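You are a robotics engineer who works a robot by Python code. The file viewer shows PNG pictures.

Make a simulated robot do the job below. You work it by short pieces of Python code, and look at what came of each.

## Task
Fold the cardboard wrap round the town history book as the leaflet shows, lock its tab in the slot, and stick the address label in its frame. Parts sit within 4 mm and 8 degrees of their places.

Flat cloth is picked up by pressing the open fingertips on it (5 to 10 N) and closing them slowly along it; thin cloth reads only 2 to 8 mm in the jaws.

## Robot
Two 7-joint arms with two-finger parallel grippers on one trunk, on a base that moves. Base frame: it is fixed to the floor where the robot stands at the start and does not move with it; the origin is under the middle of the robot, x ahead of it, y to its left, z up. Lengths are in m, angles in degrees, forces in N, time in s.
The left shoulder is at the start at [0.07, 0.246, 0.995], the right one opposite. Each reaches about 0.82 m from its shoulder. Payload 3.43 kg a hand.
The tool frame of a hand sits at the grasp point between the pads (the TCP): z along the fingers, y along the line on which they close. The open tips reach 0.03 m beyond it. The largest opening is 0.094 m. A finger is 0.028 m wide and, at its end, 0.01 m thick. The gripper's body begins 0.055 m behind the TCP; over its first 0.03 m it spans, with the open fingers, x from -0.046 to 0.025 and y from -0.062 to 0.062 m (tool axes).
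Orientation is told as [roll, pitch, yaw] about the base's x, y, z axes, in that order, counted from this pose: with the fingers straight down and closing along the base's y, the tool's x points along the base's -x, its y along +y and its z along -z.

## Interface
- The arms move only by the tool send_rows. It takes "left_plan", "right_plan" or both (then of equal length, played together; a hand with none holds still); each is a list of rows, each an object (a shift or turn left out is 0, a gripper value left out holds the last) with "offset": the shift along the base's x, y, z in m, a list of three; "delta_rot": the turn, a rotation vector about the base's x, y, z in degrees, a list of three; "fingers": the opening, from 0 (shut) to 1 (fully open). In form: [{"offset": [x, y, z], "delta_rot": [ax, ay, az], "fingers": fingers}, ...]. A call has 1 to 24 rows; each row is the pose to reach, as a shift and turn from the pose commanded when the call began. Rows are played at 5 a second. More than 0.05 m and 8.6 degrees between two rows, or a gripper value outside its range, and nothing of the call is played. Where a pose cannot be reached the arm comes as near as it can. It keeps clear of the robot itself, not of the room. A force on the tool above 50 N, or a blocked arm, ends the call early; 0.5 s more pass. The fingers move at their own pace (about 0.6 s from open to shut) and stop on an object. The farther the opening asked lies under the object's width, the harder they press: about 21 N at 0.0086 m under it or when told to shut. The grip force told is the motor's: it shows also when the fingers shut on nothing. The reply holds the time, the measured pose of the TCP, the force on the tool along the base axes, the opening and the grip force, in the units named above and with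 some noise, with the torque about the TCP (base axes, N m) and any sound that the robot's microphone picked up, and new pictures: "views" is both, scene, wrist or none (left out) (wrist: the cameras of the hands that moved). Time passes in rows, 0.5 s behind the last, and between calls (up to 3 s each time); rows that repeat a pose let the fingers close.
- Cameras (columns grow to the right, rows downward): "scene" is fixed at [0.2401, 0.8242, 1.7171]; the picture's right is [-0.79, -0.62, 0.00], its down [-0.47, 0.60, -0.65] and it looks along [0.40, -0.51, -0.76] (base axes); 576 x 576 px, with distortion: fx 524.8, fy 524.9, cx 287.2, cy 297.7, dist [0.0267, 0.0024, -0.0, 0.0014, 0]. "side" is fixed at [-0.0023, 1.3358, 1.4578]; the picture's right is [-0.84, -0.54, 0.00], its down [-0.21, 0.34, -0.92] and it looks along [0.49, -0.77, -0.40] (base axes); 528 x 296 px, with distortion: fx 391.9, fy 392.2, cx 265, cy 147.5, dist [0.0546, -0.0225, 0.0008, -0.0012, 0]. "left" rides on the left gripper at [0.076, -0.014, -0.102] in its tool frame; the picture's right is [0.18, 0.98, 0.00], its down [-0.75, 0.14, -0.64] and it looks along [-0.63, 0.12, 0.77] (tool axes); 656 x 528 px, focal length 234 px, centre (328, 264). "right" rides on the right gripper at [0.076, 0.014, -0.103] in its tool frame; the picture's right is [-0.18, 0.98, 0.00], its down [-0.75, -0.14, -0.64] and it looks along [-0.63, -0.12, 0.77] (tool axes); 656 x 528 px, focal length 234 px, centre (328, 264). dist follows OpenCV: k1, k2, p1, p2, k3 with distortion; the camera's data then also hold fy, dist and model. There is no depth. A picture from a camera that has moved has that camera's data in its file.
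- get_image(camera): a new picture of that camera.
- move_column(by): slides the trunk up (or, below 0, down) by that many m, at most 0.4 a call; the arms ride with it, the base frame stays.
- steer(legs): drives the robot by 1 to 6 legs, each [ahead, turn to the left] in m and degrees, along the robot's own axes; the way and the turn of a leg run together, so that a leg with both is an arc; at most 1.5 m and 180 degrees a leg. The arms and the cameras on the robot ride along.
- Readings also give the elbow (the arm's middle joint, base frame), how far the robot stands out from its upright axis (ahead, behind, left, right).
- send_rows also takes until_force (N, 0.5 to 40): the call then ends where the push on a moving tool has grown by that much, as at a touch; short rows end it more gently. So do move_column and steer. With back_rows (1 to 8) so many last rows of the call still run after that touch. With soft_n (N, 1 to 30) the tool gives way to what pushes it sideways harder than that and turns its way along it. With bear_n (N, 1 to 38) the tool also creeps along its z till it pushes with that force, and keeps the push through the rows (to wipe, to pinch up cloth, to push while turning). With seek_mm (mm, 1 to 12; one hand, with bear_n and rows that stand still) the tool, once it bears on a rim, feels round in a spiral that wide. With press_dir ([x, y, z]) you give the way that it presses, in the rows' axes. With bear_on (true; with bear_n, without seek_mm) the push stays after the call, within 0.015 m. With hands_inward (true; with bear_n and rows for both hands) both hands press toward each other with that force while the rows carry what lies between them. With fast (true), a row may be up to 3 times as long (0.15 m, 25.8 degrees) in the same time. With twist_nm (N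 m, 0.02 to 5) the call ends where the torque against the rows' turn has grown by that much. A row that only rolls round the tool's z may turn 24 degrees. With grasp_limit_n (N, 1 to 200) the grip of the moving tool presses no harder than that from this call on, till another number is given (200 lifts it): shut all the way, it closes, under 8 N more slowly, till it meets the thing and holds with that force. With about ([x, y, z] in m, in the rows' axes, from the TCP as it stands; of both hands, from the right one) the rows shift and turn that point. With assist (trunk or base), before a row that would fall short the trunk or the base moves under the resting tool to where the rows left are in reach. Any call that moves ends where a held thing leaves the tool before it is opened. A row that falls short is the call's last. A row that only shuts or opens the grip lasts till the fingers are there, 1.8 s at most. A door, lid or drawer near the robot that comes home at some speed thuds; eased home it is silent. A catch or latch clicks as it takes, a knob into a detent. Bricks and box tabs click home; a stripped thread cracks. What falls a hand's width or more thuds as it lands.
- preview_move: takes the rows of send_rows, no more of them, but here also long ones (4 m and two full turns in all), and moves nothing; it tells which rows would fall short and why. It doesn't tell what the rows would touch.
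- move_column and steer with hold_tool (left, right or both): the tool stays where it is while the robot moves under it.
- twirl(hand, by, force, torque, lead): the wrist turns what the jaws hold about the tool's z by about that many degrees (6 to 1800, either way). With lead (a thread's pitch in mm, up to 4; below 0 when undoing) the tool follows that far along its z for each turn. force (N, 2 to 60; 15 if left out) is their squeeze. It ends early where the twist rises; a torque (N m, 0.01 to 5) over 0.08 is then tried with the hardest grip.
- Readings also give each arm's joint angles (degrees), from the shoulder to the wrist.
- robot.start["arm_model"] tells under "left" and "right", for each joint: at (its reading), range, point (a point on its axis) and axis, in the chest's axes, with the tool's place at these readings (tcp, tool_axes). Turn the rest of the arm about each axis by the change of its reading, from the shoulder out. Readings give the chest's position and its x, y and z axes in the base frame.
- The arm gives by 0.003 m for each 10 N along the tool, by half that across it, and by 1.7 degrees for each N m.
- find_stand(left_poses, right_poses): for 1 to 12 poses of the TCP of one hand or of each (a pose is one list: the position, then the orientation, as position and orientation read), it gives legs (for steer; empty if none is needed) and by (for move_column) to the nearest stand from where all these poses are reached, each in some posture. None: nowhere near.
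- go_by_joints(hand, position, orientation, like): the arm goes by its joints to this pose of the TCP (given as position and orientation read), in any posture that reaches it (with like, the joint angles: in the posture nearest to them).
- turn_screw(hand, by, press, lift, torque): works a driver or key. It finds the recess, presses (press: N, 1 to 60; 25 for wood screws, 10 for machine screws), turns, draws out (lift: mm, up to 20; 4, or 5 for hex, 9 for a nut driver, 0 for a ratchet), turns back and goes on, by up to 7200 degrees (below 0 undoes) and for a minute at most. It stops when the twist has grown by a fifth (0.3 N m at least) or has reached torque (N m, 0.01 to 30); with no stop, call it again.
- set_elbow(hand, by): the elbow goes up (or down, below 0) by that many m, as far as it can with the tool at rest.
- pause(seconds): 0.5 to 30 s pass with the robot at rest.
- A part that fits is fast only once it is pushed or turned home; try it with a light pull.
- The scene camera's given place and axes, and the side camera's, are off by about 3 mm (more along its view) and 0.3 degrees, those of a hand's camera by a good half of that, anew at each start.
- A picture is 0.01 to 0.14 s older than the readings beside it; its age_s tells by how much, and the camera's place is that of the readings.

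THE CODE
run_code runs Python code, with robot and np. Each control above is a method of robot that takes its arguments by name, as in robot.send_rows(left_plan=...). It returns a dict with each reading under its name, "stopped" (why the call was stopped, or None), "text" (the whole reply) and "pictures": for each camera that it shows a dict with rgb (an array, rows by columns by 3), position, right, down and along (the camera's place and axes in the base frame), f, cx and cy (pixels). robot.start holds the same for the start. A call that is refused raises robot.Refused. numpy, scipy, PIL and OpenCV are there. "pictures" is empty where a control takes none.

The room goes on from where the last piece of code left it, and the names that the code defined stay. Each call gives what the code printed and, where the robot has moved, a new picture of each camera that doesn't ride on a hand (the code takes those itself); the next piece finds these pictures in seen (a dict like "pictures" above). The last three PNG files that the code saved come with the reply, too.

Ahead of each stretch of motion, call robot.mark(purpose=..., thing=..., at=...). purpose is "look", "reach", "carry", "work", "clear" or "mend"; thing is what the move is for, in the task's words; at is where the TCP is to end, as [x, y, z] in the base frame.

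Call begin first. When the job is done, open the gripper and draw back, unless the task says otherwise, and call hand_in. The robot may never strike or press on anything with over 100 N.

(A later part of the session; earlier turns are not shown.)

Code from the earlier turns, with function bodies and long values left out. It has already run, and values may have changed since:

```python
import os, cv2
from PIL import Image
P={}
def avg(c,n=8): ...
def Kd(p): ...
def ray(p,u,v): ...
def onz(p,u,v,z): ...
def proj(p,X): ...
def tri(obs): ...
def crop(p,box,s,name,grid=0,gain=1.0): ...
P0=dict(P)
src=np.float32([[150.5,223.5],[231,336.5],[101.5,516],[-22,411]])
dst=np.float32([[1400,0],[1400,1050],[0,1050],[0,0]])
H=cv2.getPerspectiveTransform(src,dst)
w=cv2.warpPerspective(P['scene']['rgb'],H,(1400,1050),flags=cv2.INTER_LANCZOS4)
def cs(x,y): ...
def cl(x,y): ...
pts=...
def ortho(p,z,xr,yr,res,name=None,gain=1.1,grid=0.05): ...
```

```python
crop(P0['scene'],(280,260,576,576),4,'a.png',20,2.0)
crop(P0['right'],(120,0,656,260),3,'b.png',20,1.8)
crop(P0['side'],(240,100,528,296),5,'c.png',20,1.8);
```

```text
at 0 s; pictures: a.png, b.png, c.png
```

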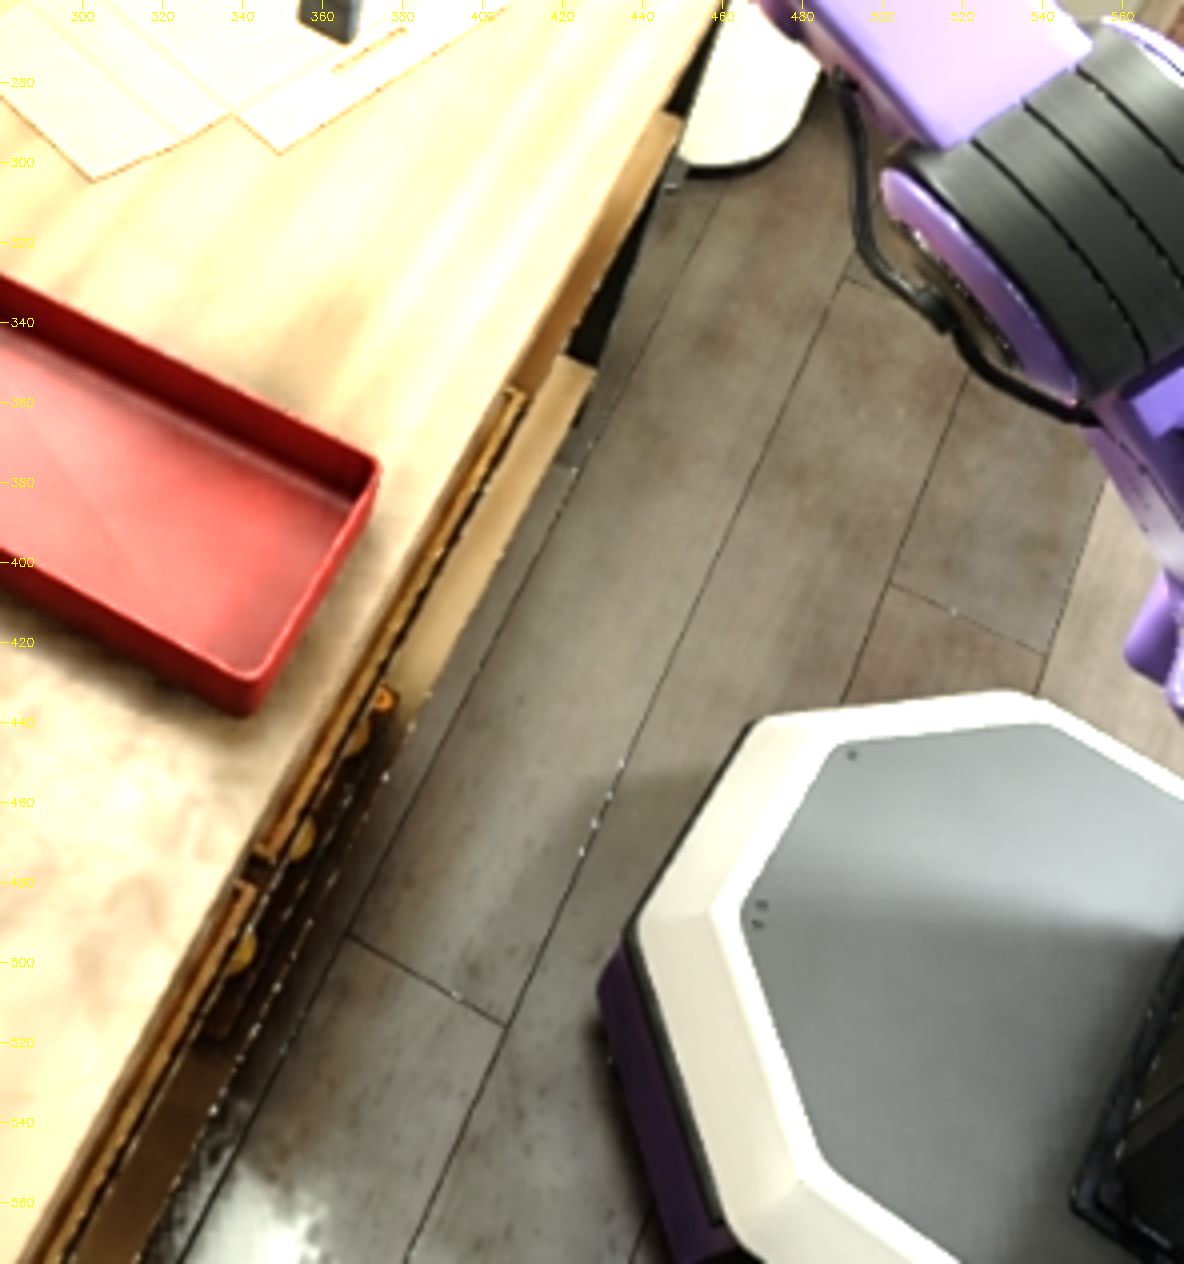

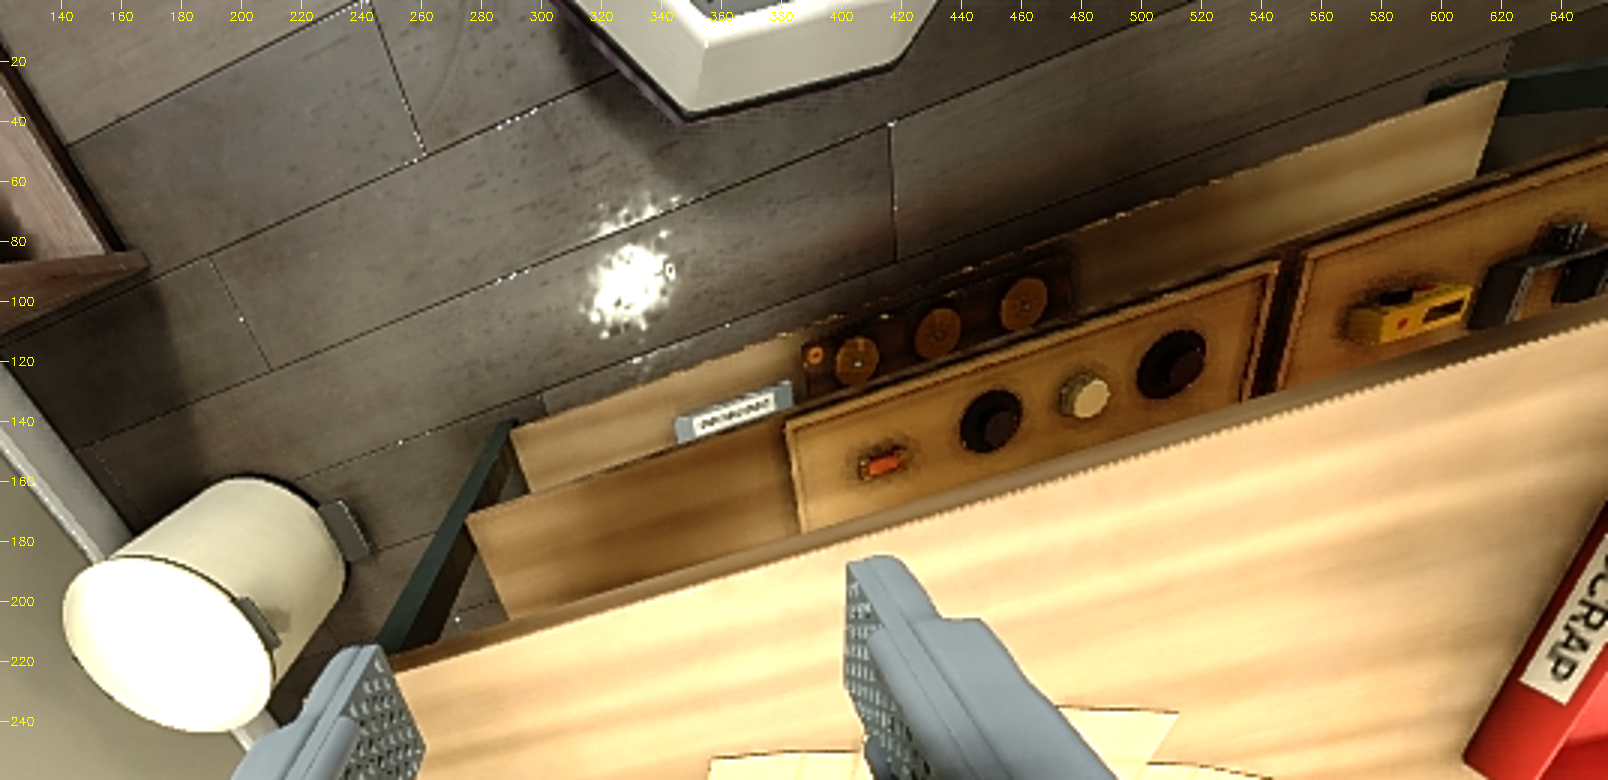

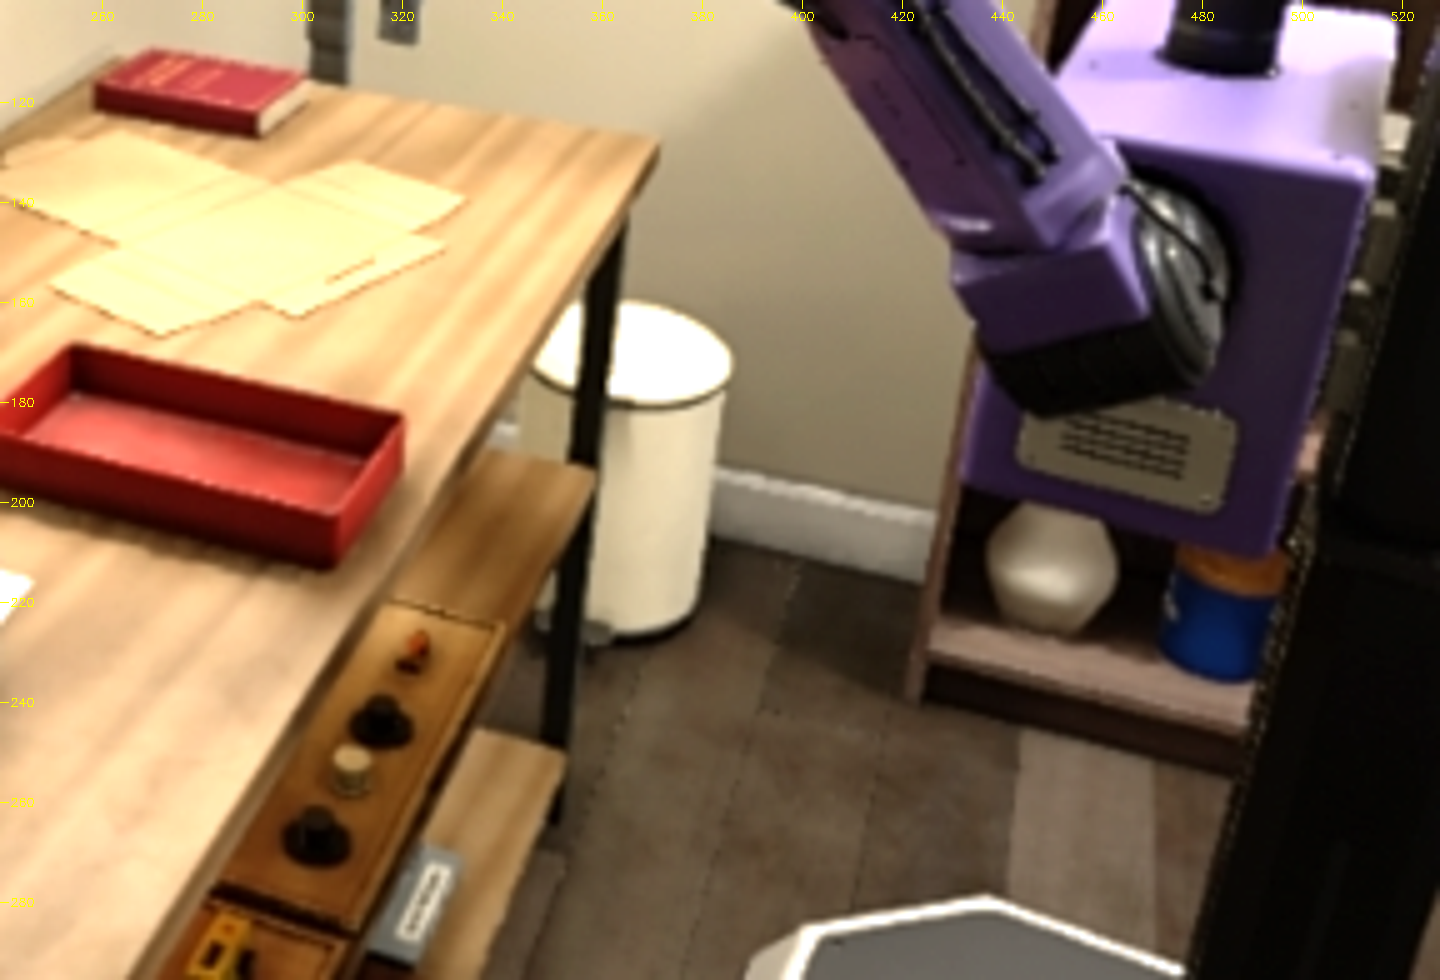

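```python
def A(x,y): return (P0['scene'],280+x/4-.5,260+y/4-.5)
def B(x,y): return (P0['right'],120+x/3-.5,y/3-.5)
def C(x,y): return (P0['side'],240+x/5-.5,100+y/5-.5)
print('base FR',tri([A(754,722),B(686,116)]))
print('base FL',tri([A(630,932),B(897,68)]))
print('low shelf R',tri([A(596,370),B(511,430),C(566,755)]))
print('mid shelf R',tri([A(680,115),B(467,516),C(596,472)]))
X,_=tri([A(596,370),B(511,430),C(566,755)]); print('low shelf L',onz(*B(1506,81),X[2]))
print('table FR',tri([B(392,655),C(658,143)]), onz(*C(658,143),.797))
print('bookcase',tri([B(148,265),C(912,700)]))
# book corners
for n,o in dict(nearL=cs(703,359),farL=cs(374,238),farR=cs(514,109)).items(): print(n,[onz(*o,z).round(4) for z in(.82,.825)])
for n,o in dict(nearLb=cs(701,410),farLb=cs(376,286)).items(): print(n,onz(*o,.797).round(4))
for n,o in dict(nearL=cl(336,655),nearR=cl(46,634),farR=cl(258,870)).items(): print(n,[onz(*o,z).round(4) for z in(.82,.825)])
for n,o in dict(nearLb=cl(377,619),nearRb=cl(104,597)).items(): print(n,onz(*o,.797).round(4))
# lamp
print('lamp top',tri([(P0['scene'],202,180),(P0['side'],216,85)]))
print('lamp shade edge',tri([(P0['scene'],209,229),(P0['side'],216.5,117)]))
print('label')
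def D(x,y): return (P0['scene'],120+x/8-.5,420+y/8-.5)
def E(x,y): return (P0['left'],520+x/8-.5,170+y/8-.5)
def F(x,y): return (P0['side'],150+x/6-.5,90+y/6-.5)
print(tri([D(463,211),E(574,764),F(347,702)]),tri([D(243,535),E(964,755),F(265,793)]),tri([D(931,456),E(1035,222),F(578,756)]),tri([D(733,803),F(503,857)]))
print(robot.find_stand(left_poses=[[.92,-.19,.83,0,-30,0]],right_poses=[[.92,-.35,.83,0,-30,0]])['text'])
```

```text
base FR (array([ 0.24836201, -0.10398861,  0.17096142]), [0.0026, 0.0026])
base FL (array([0.24969191, 0.10599234, 0.1749121 ]), [0.0, 0.0])
low shelf R (array([ 0.51756164, -0.37514936,  0.10593088]), [0.0016, 0.0083, 0.0075])
mid shelf R (array([ 0.52013781, -0.37826531,  0.4524829 ]), [0.0047, 0.0101, 0.0056])
low shelf L [0.37448957 0.76867309 0.10593088]
table FR (array([ 0.47952049, -0.34201762,  0.82355294]), [0.011, 0.011]) [ 0.51359597 -0.42228905  0.797     ]
bookcase (array([ 0.25040046, -0.80233571,  0.02376127]), [0.0006, 0.0006])
nearL [array([ 0.8292, -0.21  ,  0.82  ]), array([ 0.8259, -0.2042,  0.825 ])]
farL [array([ 1.0046, -0.1906,  0.82  ]), array([ 1.0003, -0.185 ,  0.825 ])]
farR [array([ 1.0154, -0.3192,  0.82  ]), array([ 1.011 , -0.3129,  0.825 ])]
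nearLb [ 0.8239 -0.2043  0.797 ]
farLb [ 0.9998 -0.1865  0.797 ]
nearL [array([ 0.8282, -0.212 ,  0.82  ]), array([ 0.823 , -0.2066,  0.825 ])]
nearR [array([ 0.8394, -0.3423,  0.82  ]), array([ 0.834 , -0.3351,  0.825 ])]
farR [array([ 1.0215, -0.3289,  0.82  ]), array([ 1.0135, -0.3219,  0.825 ])]
nearLb [ 0.8228 -0.2065  0.797 ]
nearRb [ 0.8327 -0.3331  0.797 ]
lamp top (array([0.86473699, 0.28962735, 1.11257081]), [0.0003, 0.0003])
lamp shade edge (array([0.86291587, 0.29498806, 0.99598031]), [0.0026, 0.0026])
label
(array([0.62773573, 0.63500567, 0.87668196]), [0.0013, 0.0022, 0.0033]) (array([0.61095735, 0.71021972, 0.87717287]), [0.0006, 0.0024, 0.0022]) (array([0.51522119, 0.61115583, 0.8730596 ]), [0.0006, 0.0031, 0.0035]) (array([0.50125374, 0.68672441, 0.87267265]), [0.002, 0.002])
legs: None
by: None
at 0 s; pictures: scene, side
```

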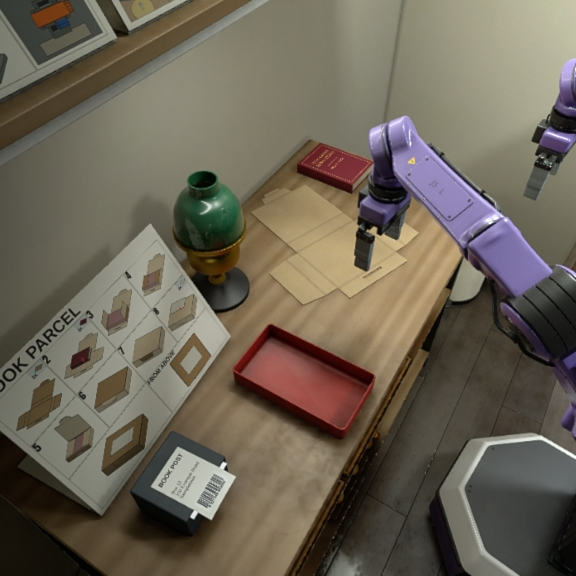

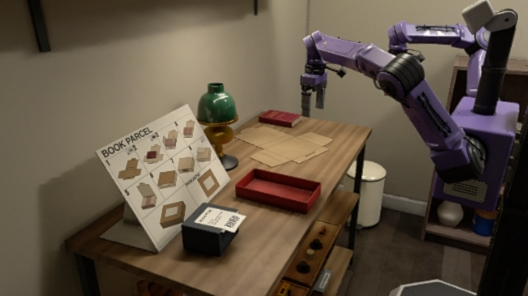

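```python
w=cv2.warpPerspective(P0['scene']['rgb'],np.diag([2,2,1.])@H,(2800,2100),flags=cv2.INTER_CUBIC)
w=np.clip(w*1.45,0,255).astype(np.uint8)
top=np.hstack([w[200:760,780:1460],w[200:760,1450:2130]]); bot=np.hstack([w[200:760,2110:2790],w[800:1360,100:780]])
Image.fromarray(np.vstack([top,bot])).save('a.png')
a=P0['left']['rgb'][260:450,440:656][::-1,::-1].copy()
crop(a,(0,0,216,190),6,'b.png',0,1.2)
ortho(P0['left'],.797,(.55,.90),(-.25,.25),.0004,'c.png');
```

```text
at 0 s; pictures: a.png, b.png, c.png
```

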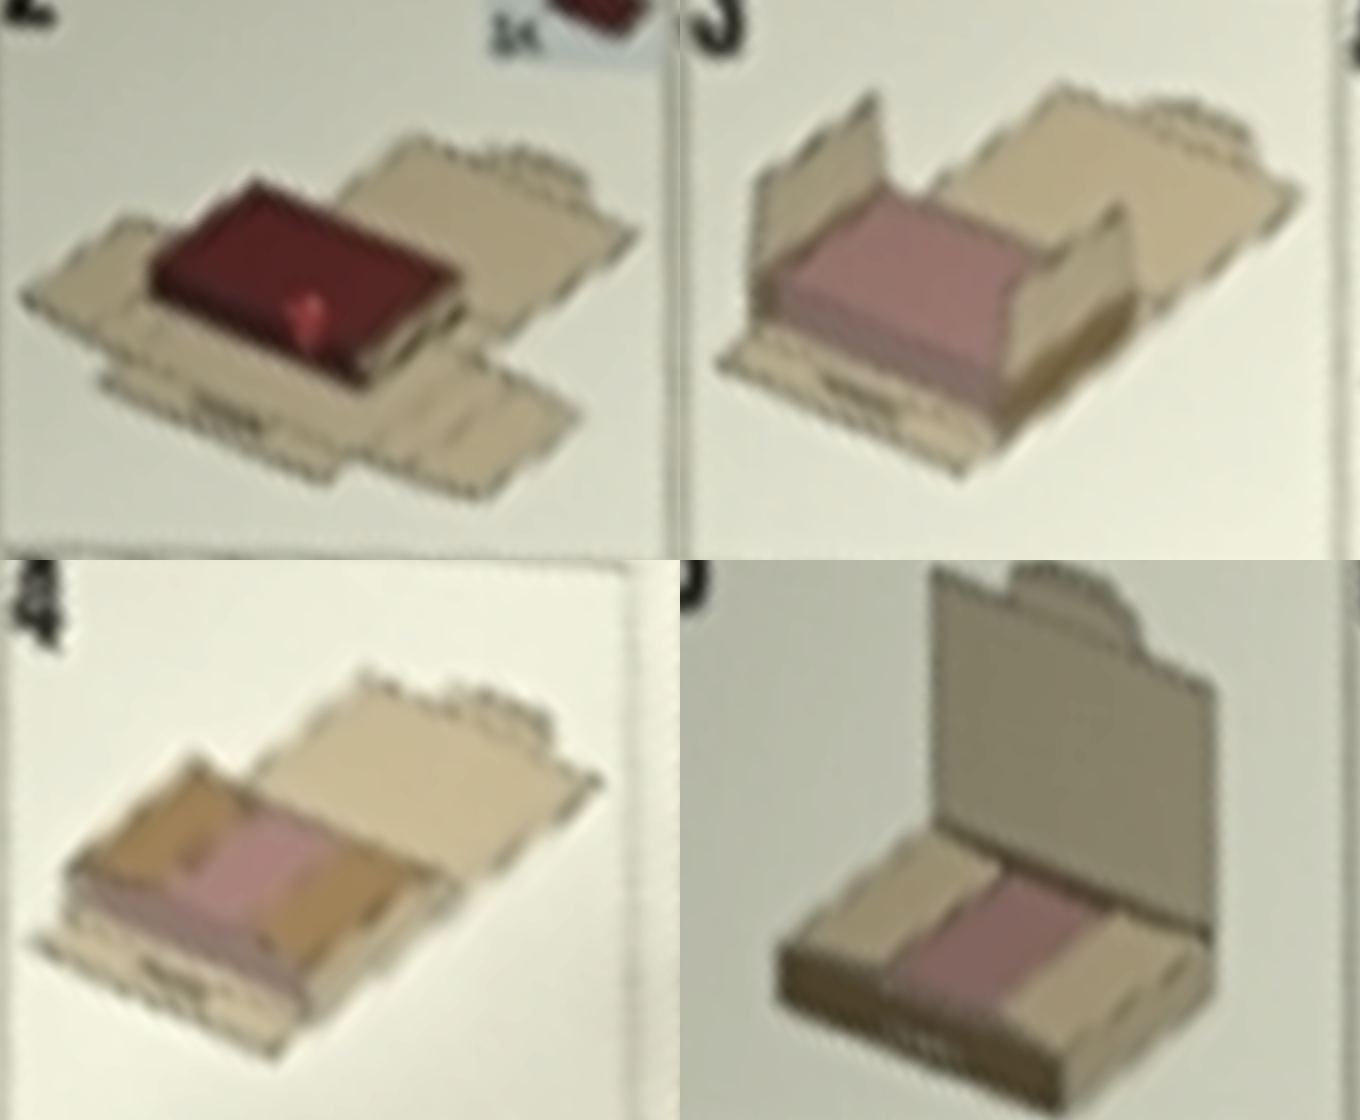

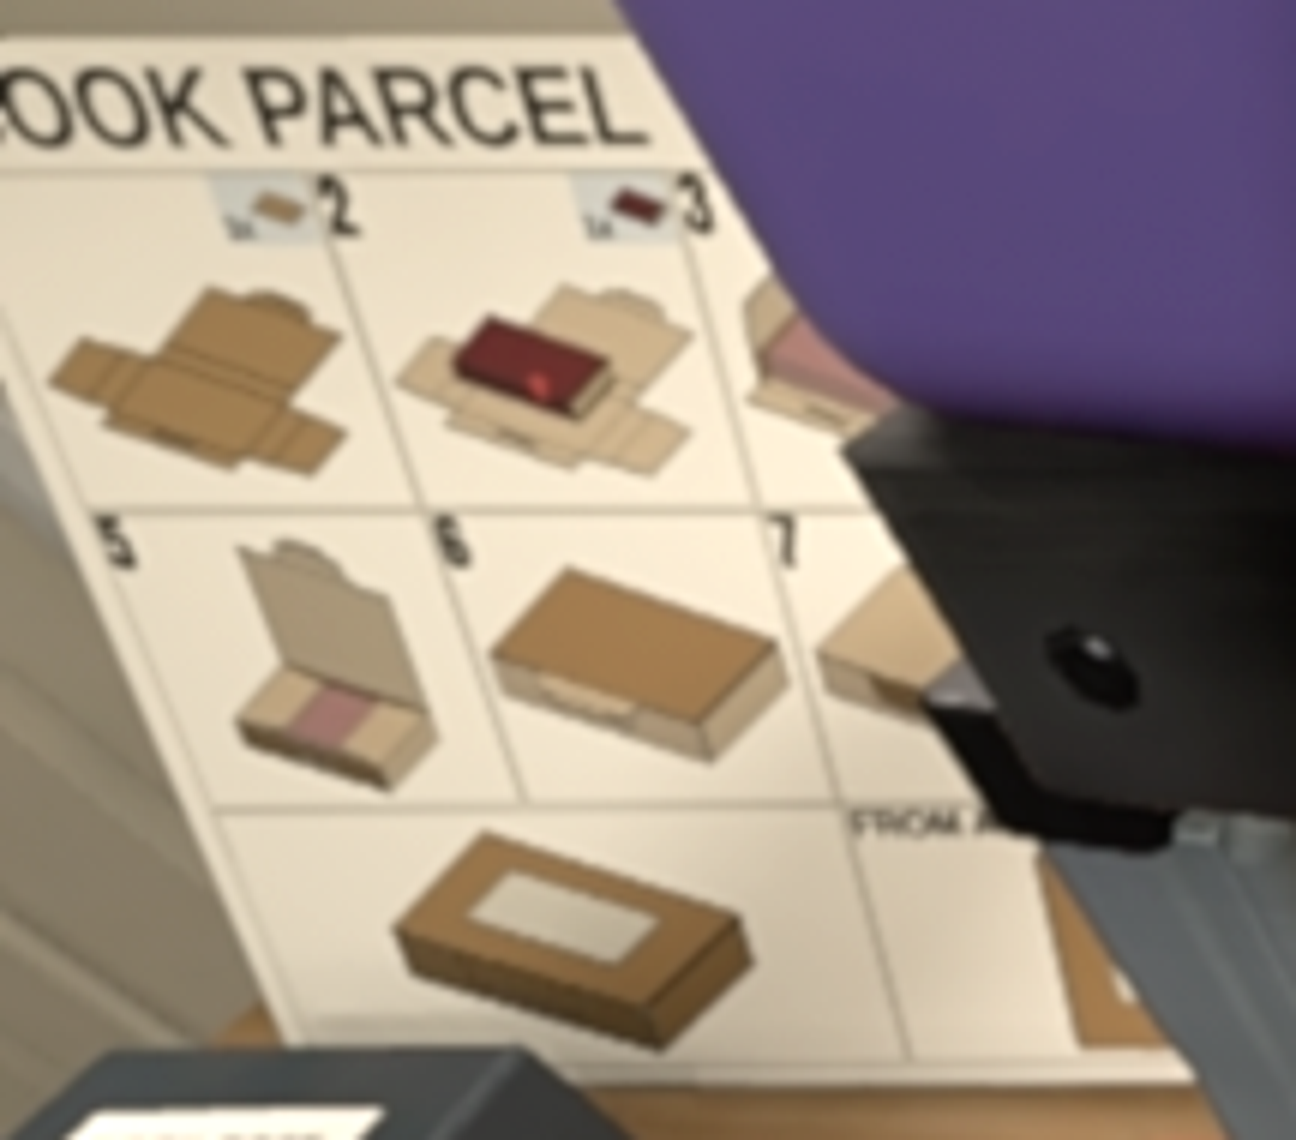

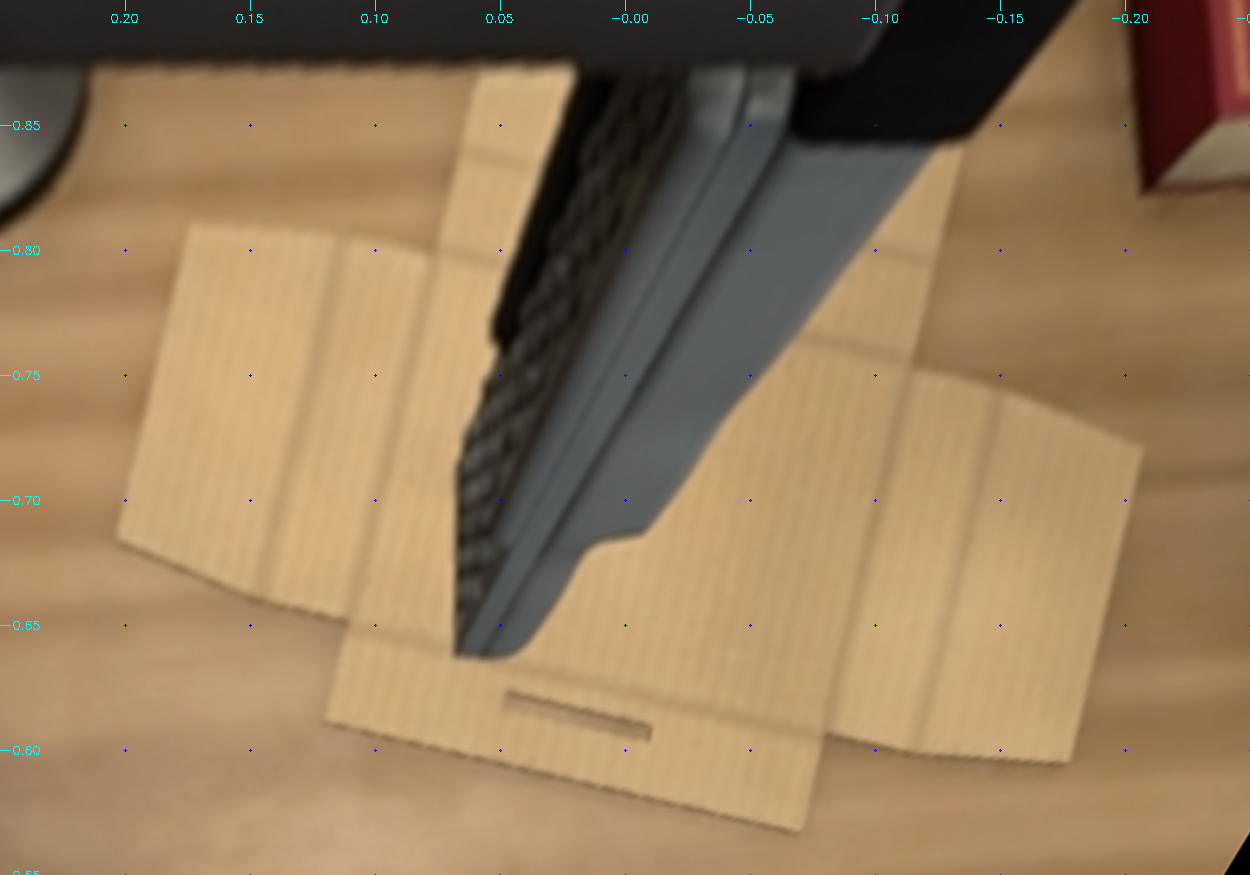

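```python
from scipy.optimize import least_squares
from scipy.ndimage import gaussian_filter
Hi=np.linalg.inv(H)
g=[((385,55),(1,0)),((727,70),(2,0)),((1055,87),(3,0)),((1370,103),(4,0)),((33,365),(0,1)),((385,375),(1,1)),((727,385),(2,1)),((1057,397),(3,1)),((1370,405),(4,1)),((33,695),(0,2)),((385,697),(1,2)),((727,703),(2,2)),((1057,710),(3,2)),((1370,714),(4,2)),((33,1020),(0,3)),((727,1020),(2,3)),((1370,1020),(4,3))]
uv=cv2.perspectiveTransform(np.float32([[a for a,b in g]]),Hi)[0]
Hs,_=cv2.findHomography(np.float32([b for a,b in g]),uv); print(np.abs(cv2.perspectiveTransform(np.float32([[b for a,b in g]]),Hs)[0]-uv).max())
g2=[((320,173),(1,0)),((675,173),(2,0)),((420,510),(1,1)),((757,510),(2,1)),((85,510),(0,1)),((525,800),(1,2)),((840,803),(2,2)),((212,808),(0,2)),((912,1060),(2,3)),((300,1068),(0,3))]
uv2=np.float32([(655-(a[0]/6-.5),449-(a[1]/6-.5)) for a,b in g2])
Hl,_=cv2.findHomography(np.float32([b for a,b in g2]),uv2); print(np.abs(cv2.perspectiveTransform(np.float32([[b for a,b in g2]]),Hl)[0]-uv2).max())
def cell(p,Hh,i,j,n=650):
    M=Hh@np.array([[1/n,0,i],[0,1/n,j],[0,0,1]])
    return cv2.warpPerspective(p['rgb'],M,(n,n),flags=cv2.INTER_CUBIC|cv2.WARP_INVERSE_MAP)
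o=np.vstack([np.hstack([cell(P0['scene'],Hs,1,0)*1.4,cell(P0['left'],Hl,1,0)*1.15]),np.hstack([cell(P0['scene'],Hs,2,0)*1.4,cell(P0['left'],Hl,0,1)*1.15])])
Image.fromarray(np.clip(o,0,255).astype(np.uint8)).save('a.png')
```

```text
0.35443115
1.4022217
at 0 s; pictures: a.png
```

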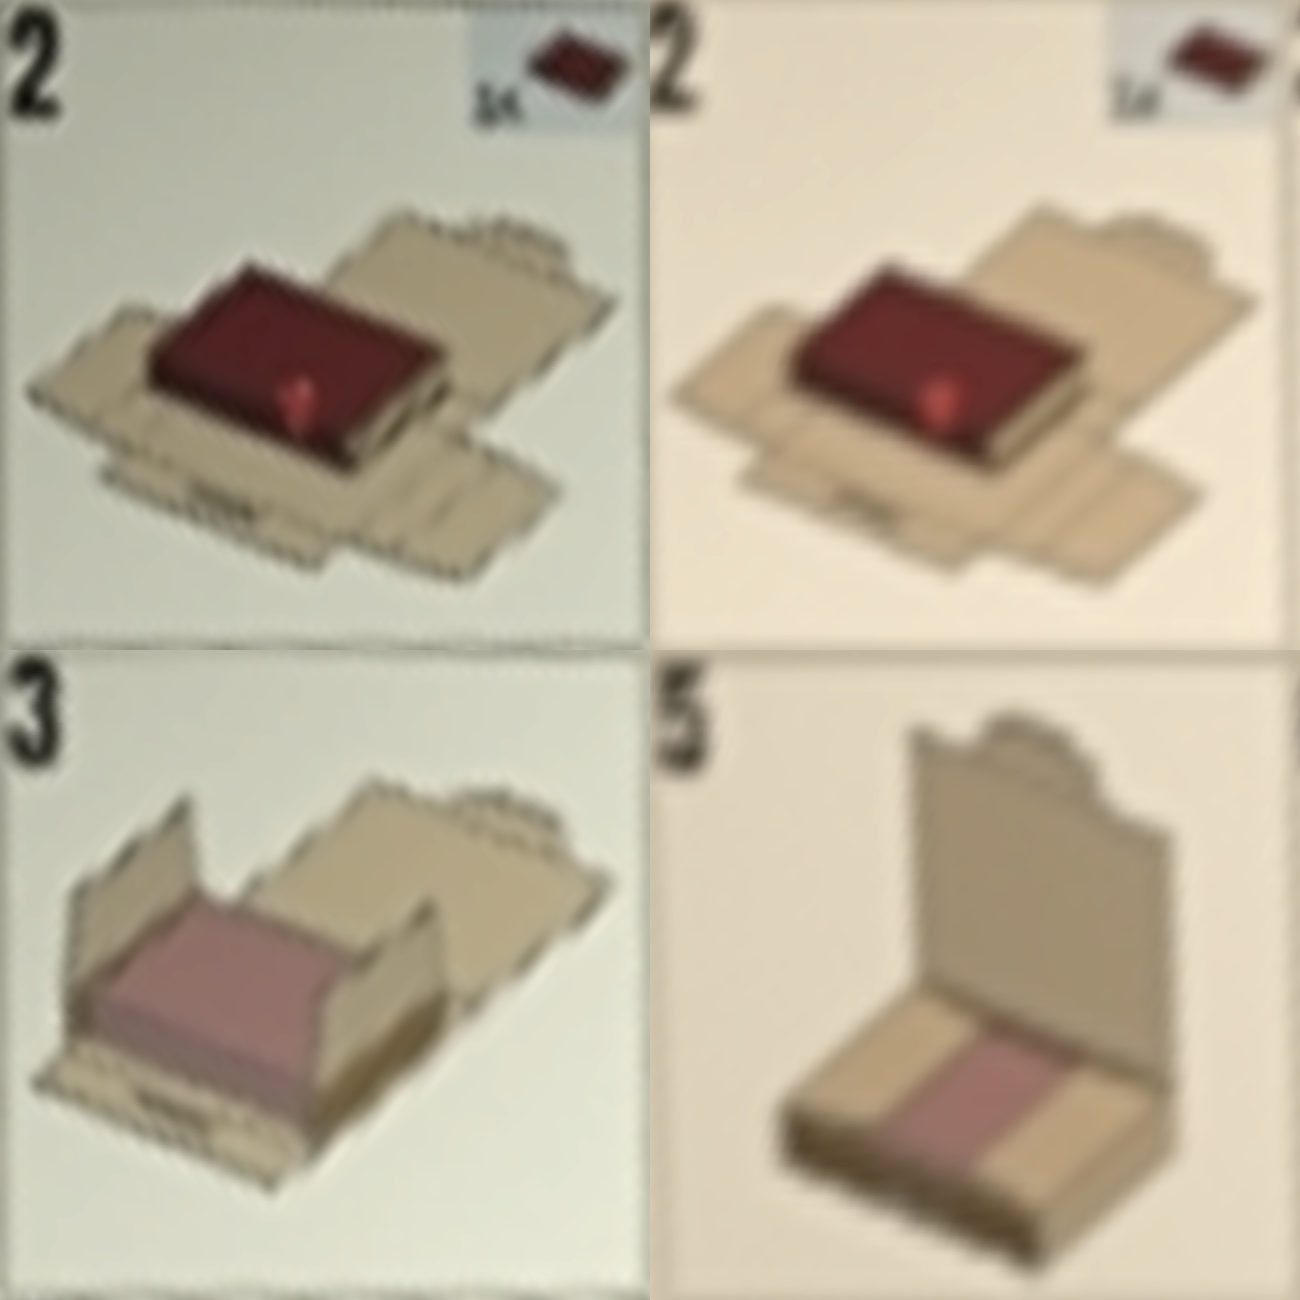

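```python
hw,hd=.0975,.0755
def wrap_outline(hw=.0975,hd=.0755,fw=.037,sw=.037,fl=.059,tp=.012,bw=.039,cv=.153,tb=.027,tg=.012):
    R=[(hw,-hd-fw),(hw,-hd),(hw+sw,-hd),(hw+sw+fl,-hd+tp),(hw+sw+fl,hd-tp),(hw+sw,hd),(hw,hd),(hw,hd+bw+cv),(.045,hd+bw+cv),(.04,hd+bw+cv+tb),(.028,hd+bw+cv+tb),(.025,hd+bw+cv+tb+tg)]
    return np.array(R+[(-a,b) for a,b in R[::-1]])
def cover(poly,n,ss=4):
    m=np.zeros((n*ss,n*ss),np.uint8); cv2.fillPoly(m,[np.round((poly+.5)*ss*16-8).astype(np.int32)],255,cv2.LINE_AA,4)
    return cv2.resize(m.astype(np.float32)/255,(n,n),interpolation=cv2.INTER_AREA)
def fit2(img,x0):
    n=img.shape[0]; img=img.astype(float); yy,xx=np.mgrid[:n,:n]/n
    msk=(yy>.25)&(yy<.95)&(xx>.02)&(xx<.98)
    def model(q):
        ax,ay,bx,by,ox,oy,bb,hv,L,Wd,th=q
        pr=lambda P3:(np.array(P3)@np.array([[ax,ay],[bx,by],[0,-1200]])+[ox,oy])*n/650
        Wm=cover(pr(np.c_[wrap_outline(),np.zeros(24)]),n)
        c=np.array([[sa*L/2,bb+sb*Wd/2,hv+sz*th] for sa in(-1,1) for sb in(-1,1) for sz in(0,1)])
        p=pr(c); Bm=cover(p[cv2.convexHull(p.astype(np.float32),returnPoints=False)[:,0]],n)
        Pm=cover(p[[4,5,7,6]],n)
        Ms=[1-np.maximum(Wm,Bm),Wm*(1-Bm),Bm*(1-Pm),Pm]
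        Ms=[gaussian_filter(m,6*n/650) for m in Ms]
        Am=np.stack([m[msk] for m in Ms]+[(Ms[i]*t)[msk] for i in(0,1) for t in(xx,yy)],1)
        co=np.linalg.lstsq(Am,img[msk],rcond=None)[0]
        return (Am@co-img[msk]).ravel()
    sc=np.array([10,10,10,10,2,2,.002,.002,.002,.002,.002])
    r=least_squares(lambda d:model(x0+(d-10)*sc),np.full(11,10.),diff_step=.02,loss='soft_l1',f_scale=8,max_nfev=25)
    return x0+(r.x-10)*sc
for nm,Hh in(('scene',Hs),('left',Hl)):
    im=cv2.resize(cell(P0[nm],Hh,1,0),(325,325),interpolation=cv2.INTER_AREA)
    print(nm,fit2(im,np.array([1110,470,790,-680,293 if nm=='scene' else 287,441,0,.05,.177,.128,.028])).round(4))
```

```text
scene [ 1.1531257e+03  4.9394230e+02  8.2767030e+02 -7.2205080e+02
  2.9233050e+02  4.4521400e+02  6.8000000e-03  4.2800000e-02
  1.7680000e-01  1.2030000e-01  3.2800000e-02]
left [ 1.154416e+03  4.984761e+02  8.165654e+02 -7.364654e+02  2.844364e+02
  4.468903e+02  5.300000e-03  4.510000e-02  1.768000e-01  1.180000e-01
  3.200000e-02]
at 0 s; pictures: none, as the robot has not moved
```

```python
from scipy.spatial.transform import Rotation as Ro, Slerp
AM=robot.start['arm_model']
R0=np.array([[-1,0,0],[0,1,0],[0,0,-1.]])
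def Rz(a): return Ro.from_euler('z',a,degrees=True).as_matrix()
def Ry(a): return Ro.from_euler('y',a,degrees=True).as_matrix()
def Rx(a): return Ro.from_euler('x',a,degrees=True).as_matrix()
def rpy2R(o): return Ro.from_euler('xyz',o,degrees=True).as_matrix()@R0
def R2rpy(R): return Ro.from_matrix(R@R0.T).as_euler('xyz',degrees=True)
def fk(h,q):
    m=AM[h]; R=np.eye(3); t=np.zeros(3); pts=[]; axs=[]
    for i in range(7):
        p=np.array(m['point'][i]); a=np.array(m['axis'][i]); a=a/np.linalg.norm(a)
        pts.append(R@p+t); axs.append(R@a)
        Ri=Ro.from_rotvec(a*np.radians(q[i]-m['at'][i])).as_matrix()
        t=t+R@(p-Ri@p); R=R@Ri
    return R@np.array(m['tcp'])+t, R@np.array(m['tool_axes']).T, np.array(pts), np.array(axs)
def ik(h,p,R,base,q0=None,cz=.995,w=.0004):
    m=AM[h]; lo,hi=np.array(m['range']).T; q0=np.clip(np.array(m['at'] if q0 is None else q0,float),lo+2.1,hi-2.1)
    Rb=Rz(base[2]); tb=np.array([base[0],base[1],cz]); pl=Rb.T@(np.array(p)-tb); Rl=Rb.T@R
    def f(q):
        a,B,_,_=fk(h,q); return np.r_[a-pl,.2*Ro.from_matrix(B@Rl.T).as_rotvec(),w*np.radians(q-q0)]
    r=least_squares(f,q0,bounds=(lo+2,hi-2),x_scale=30,max_nfev=60)
    a,B,pts,_=fk(h,r.x); return r.x,np.linalg.norm(r.fun[:6]),pts@Rb.T+tb
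def segd(a,b,c,d):
    s=np.linspace(0,1,15)[:,None]; A=a+(b-a)*s; C=c+(d-c)*s
    return np.linalg.norm(A[:,None]-C[None],axis=2).min()
def bookhands(c,yaw,tilt,inw=0,half=.078):
    Rb=Rz(yaw); out={}
    for h,s in(('left',1),('right',-1)):
        R=Rb@Ry(-tilt)@Rx(-s*inw)@Rz(-90*s)@R0
        tip=np.array(c)+Rb@np.array([0,s*half,0])
        out[h]=(tip-.03*R[:,2],R)
    return out
for base in[(.18,-.10,-5),(.18,-.10,0),(.185,-.15,-5),(.19,-.2,0),(.17,-.04,-12)]:
  for tilt in(30,40):
    q={'left':None,'right':None}; s=''
    for t in np.linspace(0,1,5):
        c=(1-t)*np.array([.917,-.26,.806])+t*np.array([.71,0,.808]); hs=bookhands(c,6+71*t,tilt); E={};er=[]
        for h in q:
            q[h],e,E[h]=ik(h,*hs[h],base,q[h]); er.append(round(e*1000))
        d=min(segd(E['left'][3],E['left'][5],E['right'][3],E['right'][5]),segd(E['left'][5],hs['left'][0],E['right'][3],E['right'][5]))
        s+=f' {er} d={d:.3f} e={q["left"][3]:.0f},{q["right"][3]:.0f}'
    print(base,tilt,s)
print(q)
```

```text
(0.18, -0.1, -5) 30  [0, 0] d=0.156 e=21,52 [0, 0] d=0.156 e=67,61 [0, 0] d=0.154 e=86,64 [0, 0] d=0.146 e=100,62 [0, 0] d=0.130 e=110,56
(0.18, -0.1, -5) 40  [0, 0] d=0.156 e=44,66 [0, 0] d=0.156 e=72,72 [0, 0] d=0.155 e=88,74 [0, 0] d=0.148 e=99,71 [0, 0] d=0.132 e=107,64
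(0.18, -0.1, 0) 30  [16, 0] d=0.171 e=20,62 [0, 0] d=0.156 e=57,69 [0, 0] d=0.155 e=79,72 [0, 0] d=0.149 e=94,71 [0, 0] d=0.136 e=105,66
(0.18, -0.1, 0) 40  [0, 0] d=0.156 e=25,74 [0, 0] d=0.156 e=64,80 [0, 0] d=0.156 e=82,81 [0, 0] d=0.151 e=93,79 [0, 0] d=0.138 e=101,72
(0.185, -0.15, -5) 30  [0, 0] d=0.156 e=48,53 [0, 0] d=0.156 e=78,60 [0, 0] d=0.156 e=95,61 [0, 0] d=0.149 e=108,58 [0, 0] d=0.132 e=117,47
(0.185, -0.15, -5) 40  [0, 0] d=0.156 e=60,67 [0, 0] d=0.156 e=83,72 [0, 0] d=0.156 e=97,72 [0, 0] d=0.151 e=107,68 [0, 0] d=0.135 e=115,57
(0.19, -0.2, 0) 30  [0, 0] d=0.156 e=50,63 [0, 0] d=0.156 e=79,67 [0, 0] d=0.156 e=97,67 [0, 0] d=0.153 e=109,61 [0, 0] d=0.138 e=118,47
(0.19, -0.2, 0) 40  [0, 0] d=0.156 e=63,74 [0, 0] d=0.156 e=85,78 [0, 0] d=0.156 e=100,77 [0, 0] d=0.155 e=109,71 [0, 0] d=0.142 e=116,59
(0.17, -0.04, -12) 30  [7, 3] d=0.159 e=11,11 [0, 0] d=0.153 e=61,38 [0, 0] d=0.145 e=82,47 [0, 0] d=0.132 e=96,49 [0, 0] d=0.112 e=107,45
(0.17, -0.04, -12) 40  [0, 0] d=0.156 e=34,44 [0, 0] d=0.155 e=67,55 [0, 0] d=0.148 e=83,59 [0, 0] d=0.135 e=94,59 [0, 0] d=0.114 e=102,53
{'left': array([148.72566302, -20.18838729,  26.1519337 , 102.48008097,
       -11.12418209, -80.55351207,  74.86954159]), 'right': array([  88.99065507,    2.82968098,   88.07138368,   53.45788373,
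        -42.90372526,  -67.85177227, -118.53787528])}
at 0 s; pictures: none, as the robot has not moved
```

```python
print('bumper',tri([A(598,990),B(905,72)]), onz(*B(686,124),.12), onz(*B(686,124),.05),onz(*A(598,990),.12))
S=None
def show(r,hs=('left','right')):
    global S; S=r
    print('t',r['t'],'stopped:',r['stopped'],'base',r['robot x, y, heading'],'chest z',r['chest position'][2])
    for h in hs: print(h,r[h+'_position'],r[h+'_orientation'],'F',r[h+'_ft_force'],'M',r[h+'_moment'],'gap',r[h+'_finger_gap'],r[h+'_gripper_force'],'q',r[h+'_joint angles'])
    known=('left_','right_','t:','trunk travel','robot x','stands out','chest ')
    for l in r['text'].split('\n'):
        if not l.startswith(known): print('  >',l)
robot.mark(purpose='reach',thing='town history book',at=[.90,-.26,.83])
r=robot.steer(legs=[[0.04,-50],[0.165,0],[0.04,47]]); show(r)
P1={c:avg(c,6) for c in['scene','side','left','right']}
Image.fromarray(P1['left']['rgb']).save('a.png'); Image.fromarray(P1['right']['rgb']).save('b.png')
ortho(P1['left'],.797,(.55,1.08),(-.40,.25),.0005,'c.png');
```

```text
bumper (array([0.24982148, 0.1316242 , 0.11469086]), [0.0014, 0.0014]) [ 0.24912747 -0.10119628  0.12      ] [ 0.24564591 -0.09599756  0.05      ] [0.24843799 0.13380536 0.12      ]
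t 6.3 stopped: None base [0.1752, -0.1655, -2.5] chest z 0.995
left [0.7219, -0.0065, 1.0649] [0.0, -0.1, -2.2] F [1.2, -0.7, 0.2] M [-0.01, -0.02, 0.0] gap 0.094 0.1 q [149.1, 17.7, 38.0, 72.1, 4.6, -111.1, 63.8]
right [0.5463, -0.3699, 1.0716] [0.1, -0.2, -2.3] F [0.1, 0.7, 0.1] M [0.02, 0.01, 0.0] gap 0.0939 0.1 q [169.8, 41.0, 44.2, 109.6, 1.5, -113.8, 83.2]
at 6 s; pictures: scene, side, a.png, b.png, c.png
```

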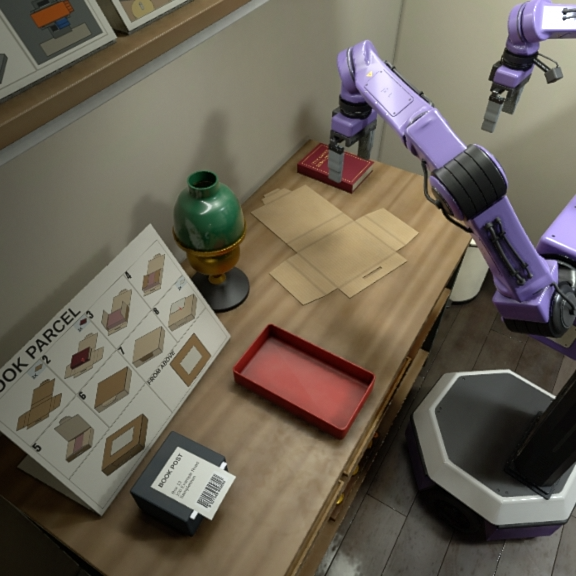

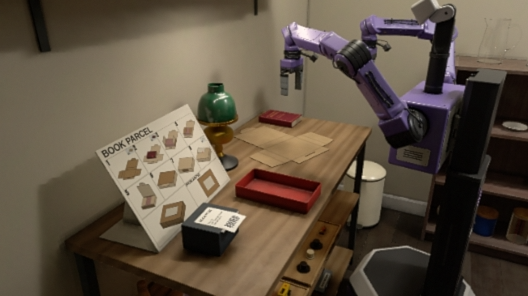

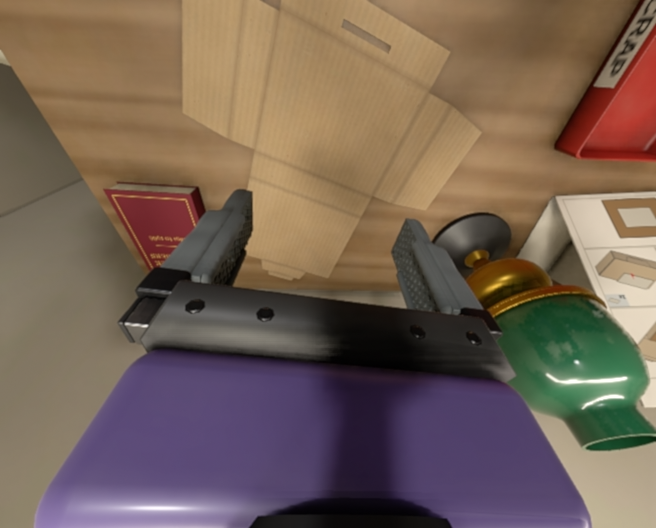

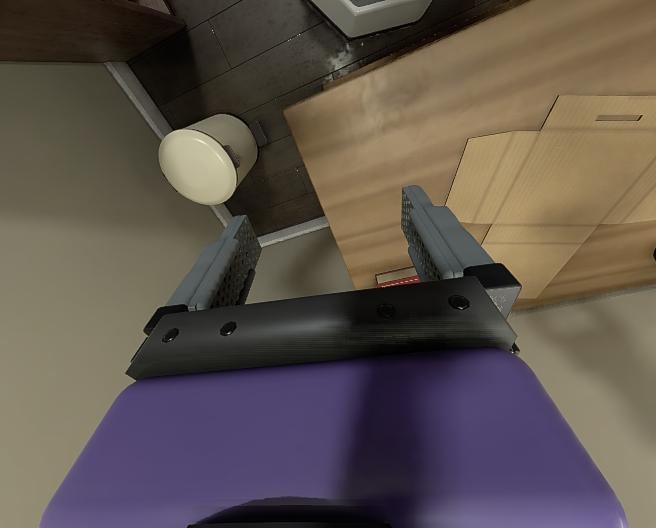

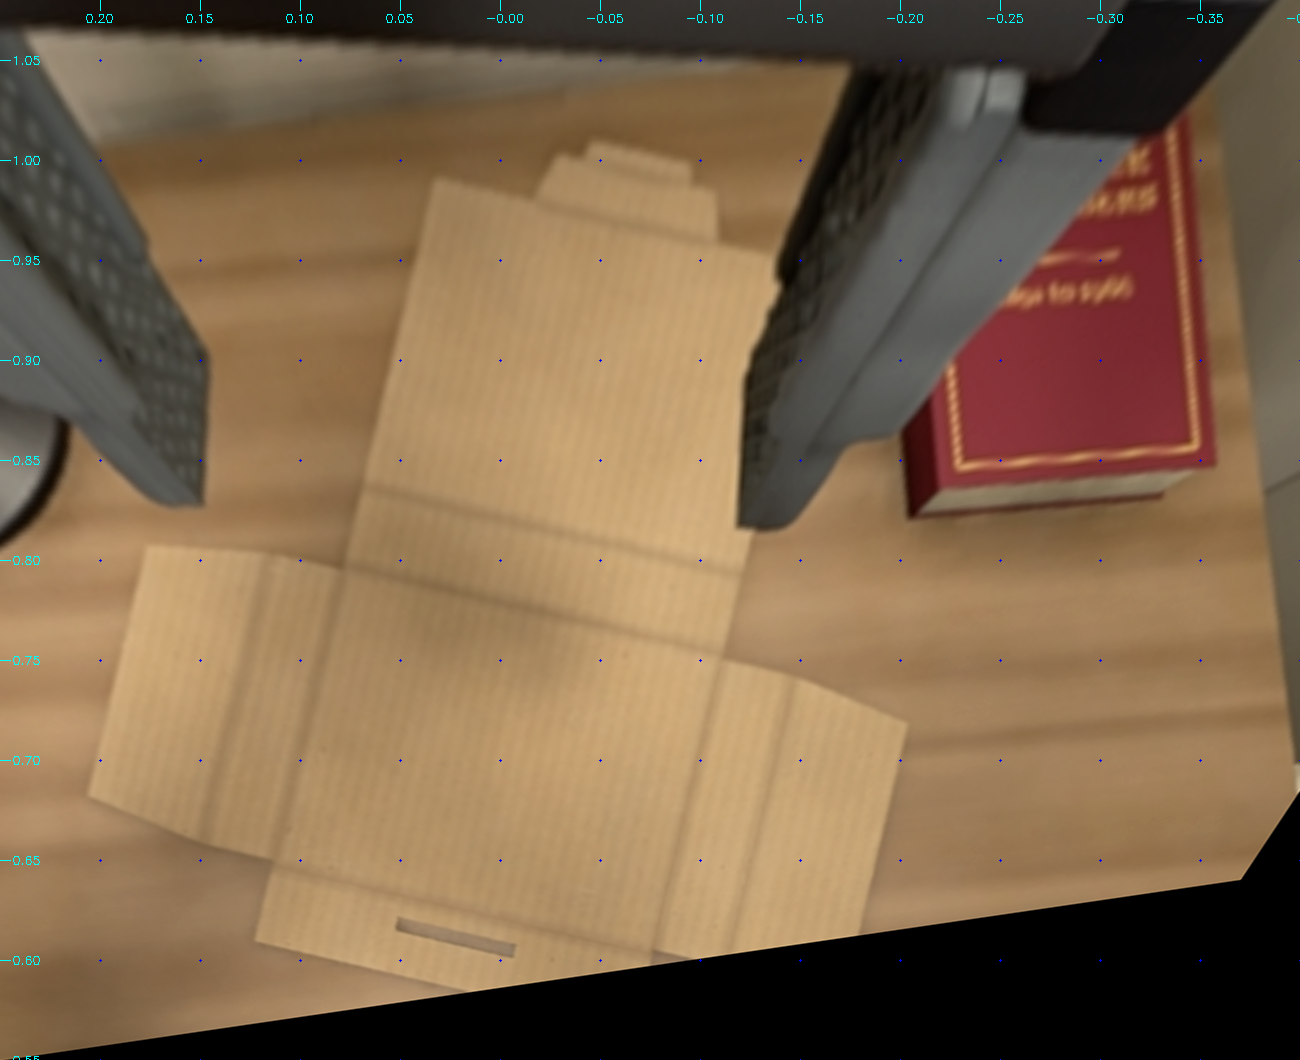

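```python
ortho(P1['right'],.797,(.55,1.08),(-.40,.25),.0005,'a.png');
ortho(P1['scene'],.797,(.55,1.08),(-.40,.25),.0005,'b.png');
ortho(P0['left'],.797,(.55,1.08),(-.40,.25),.0005,'c.png');
```

```text
at 6 s; pictures: a.png, b.png, c.png
```

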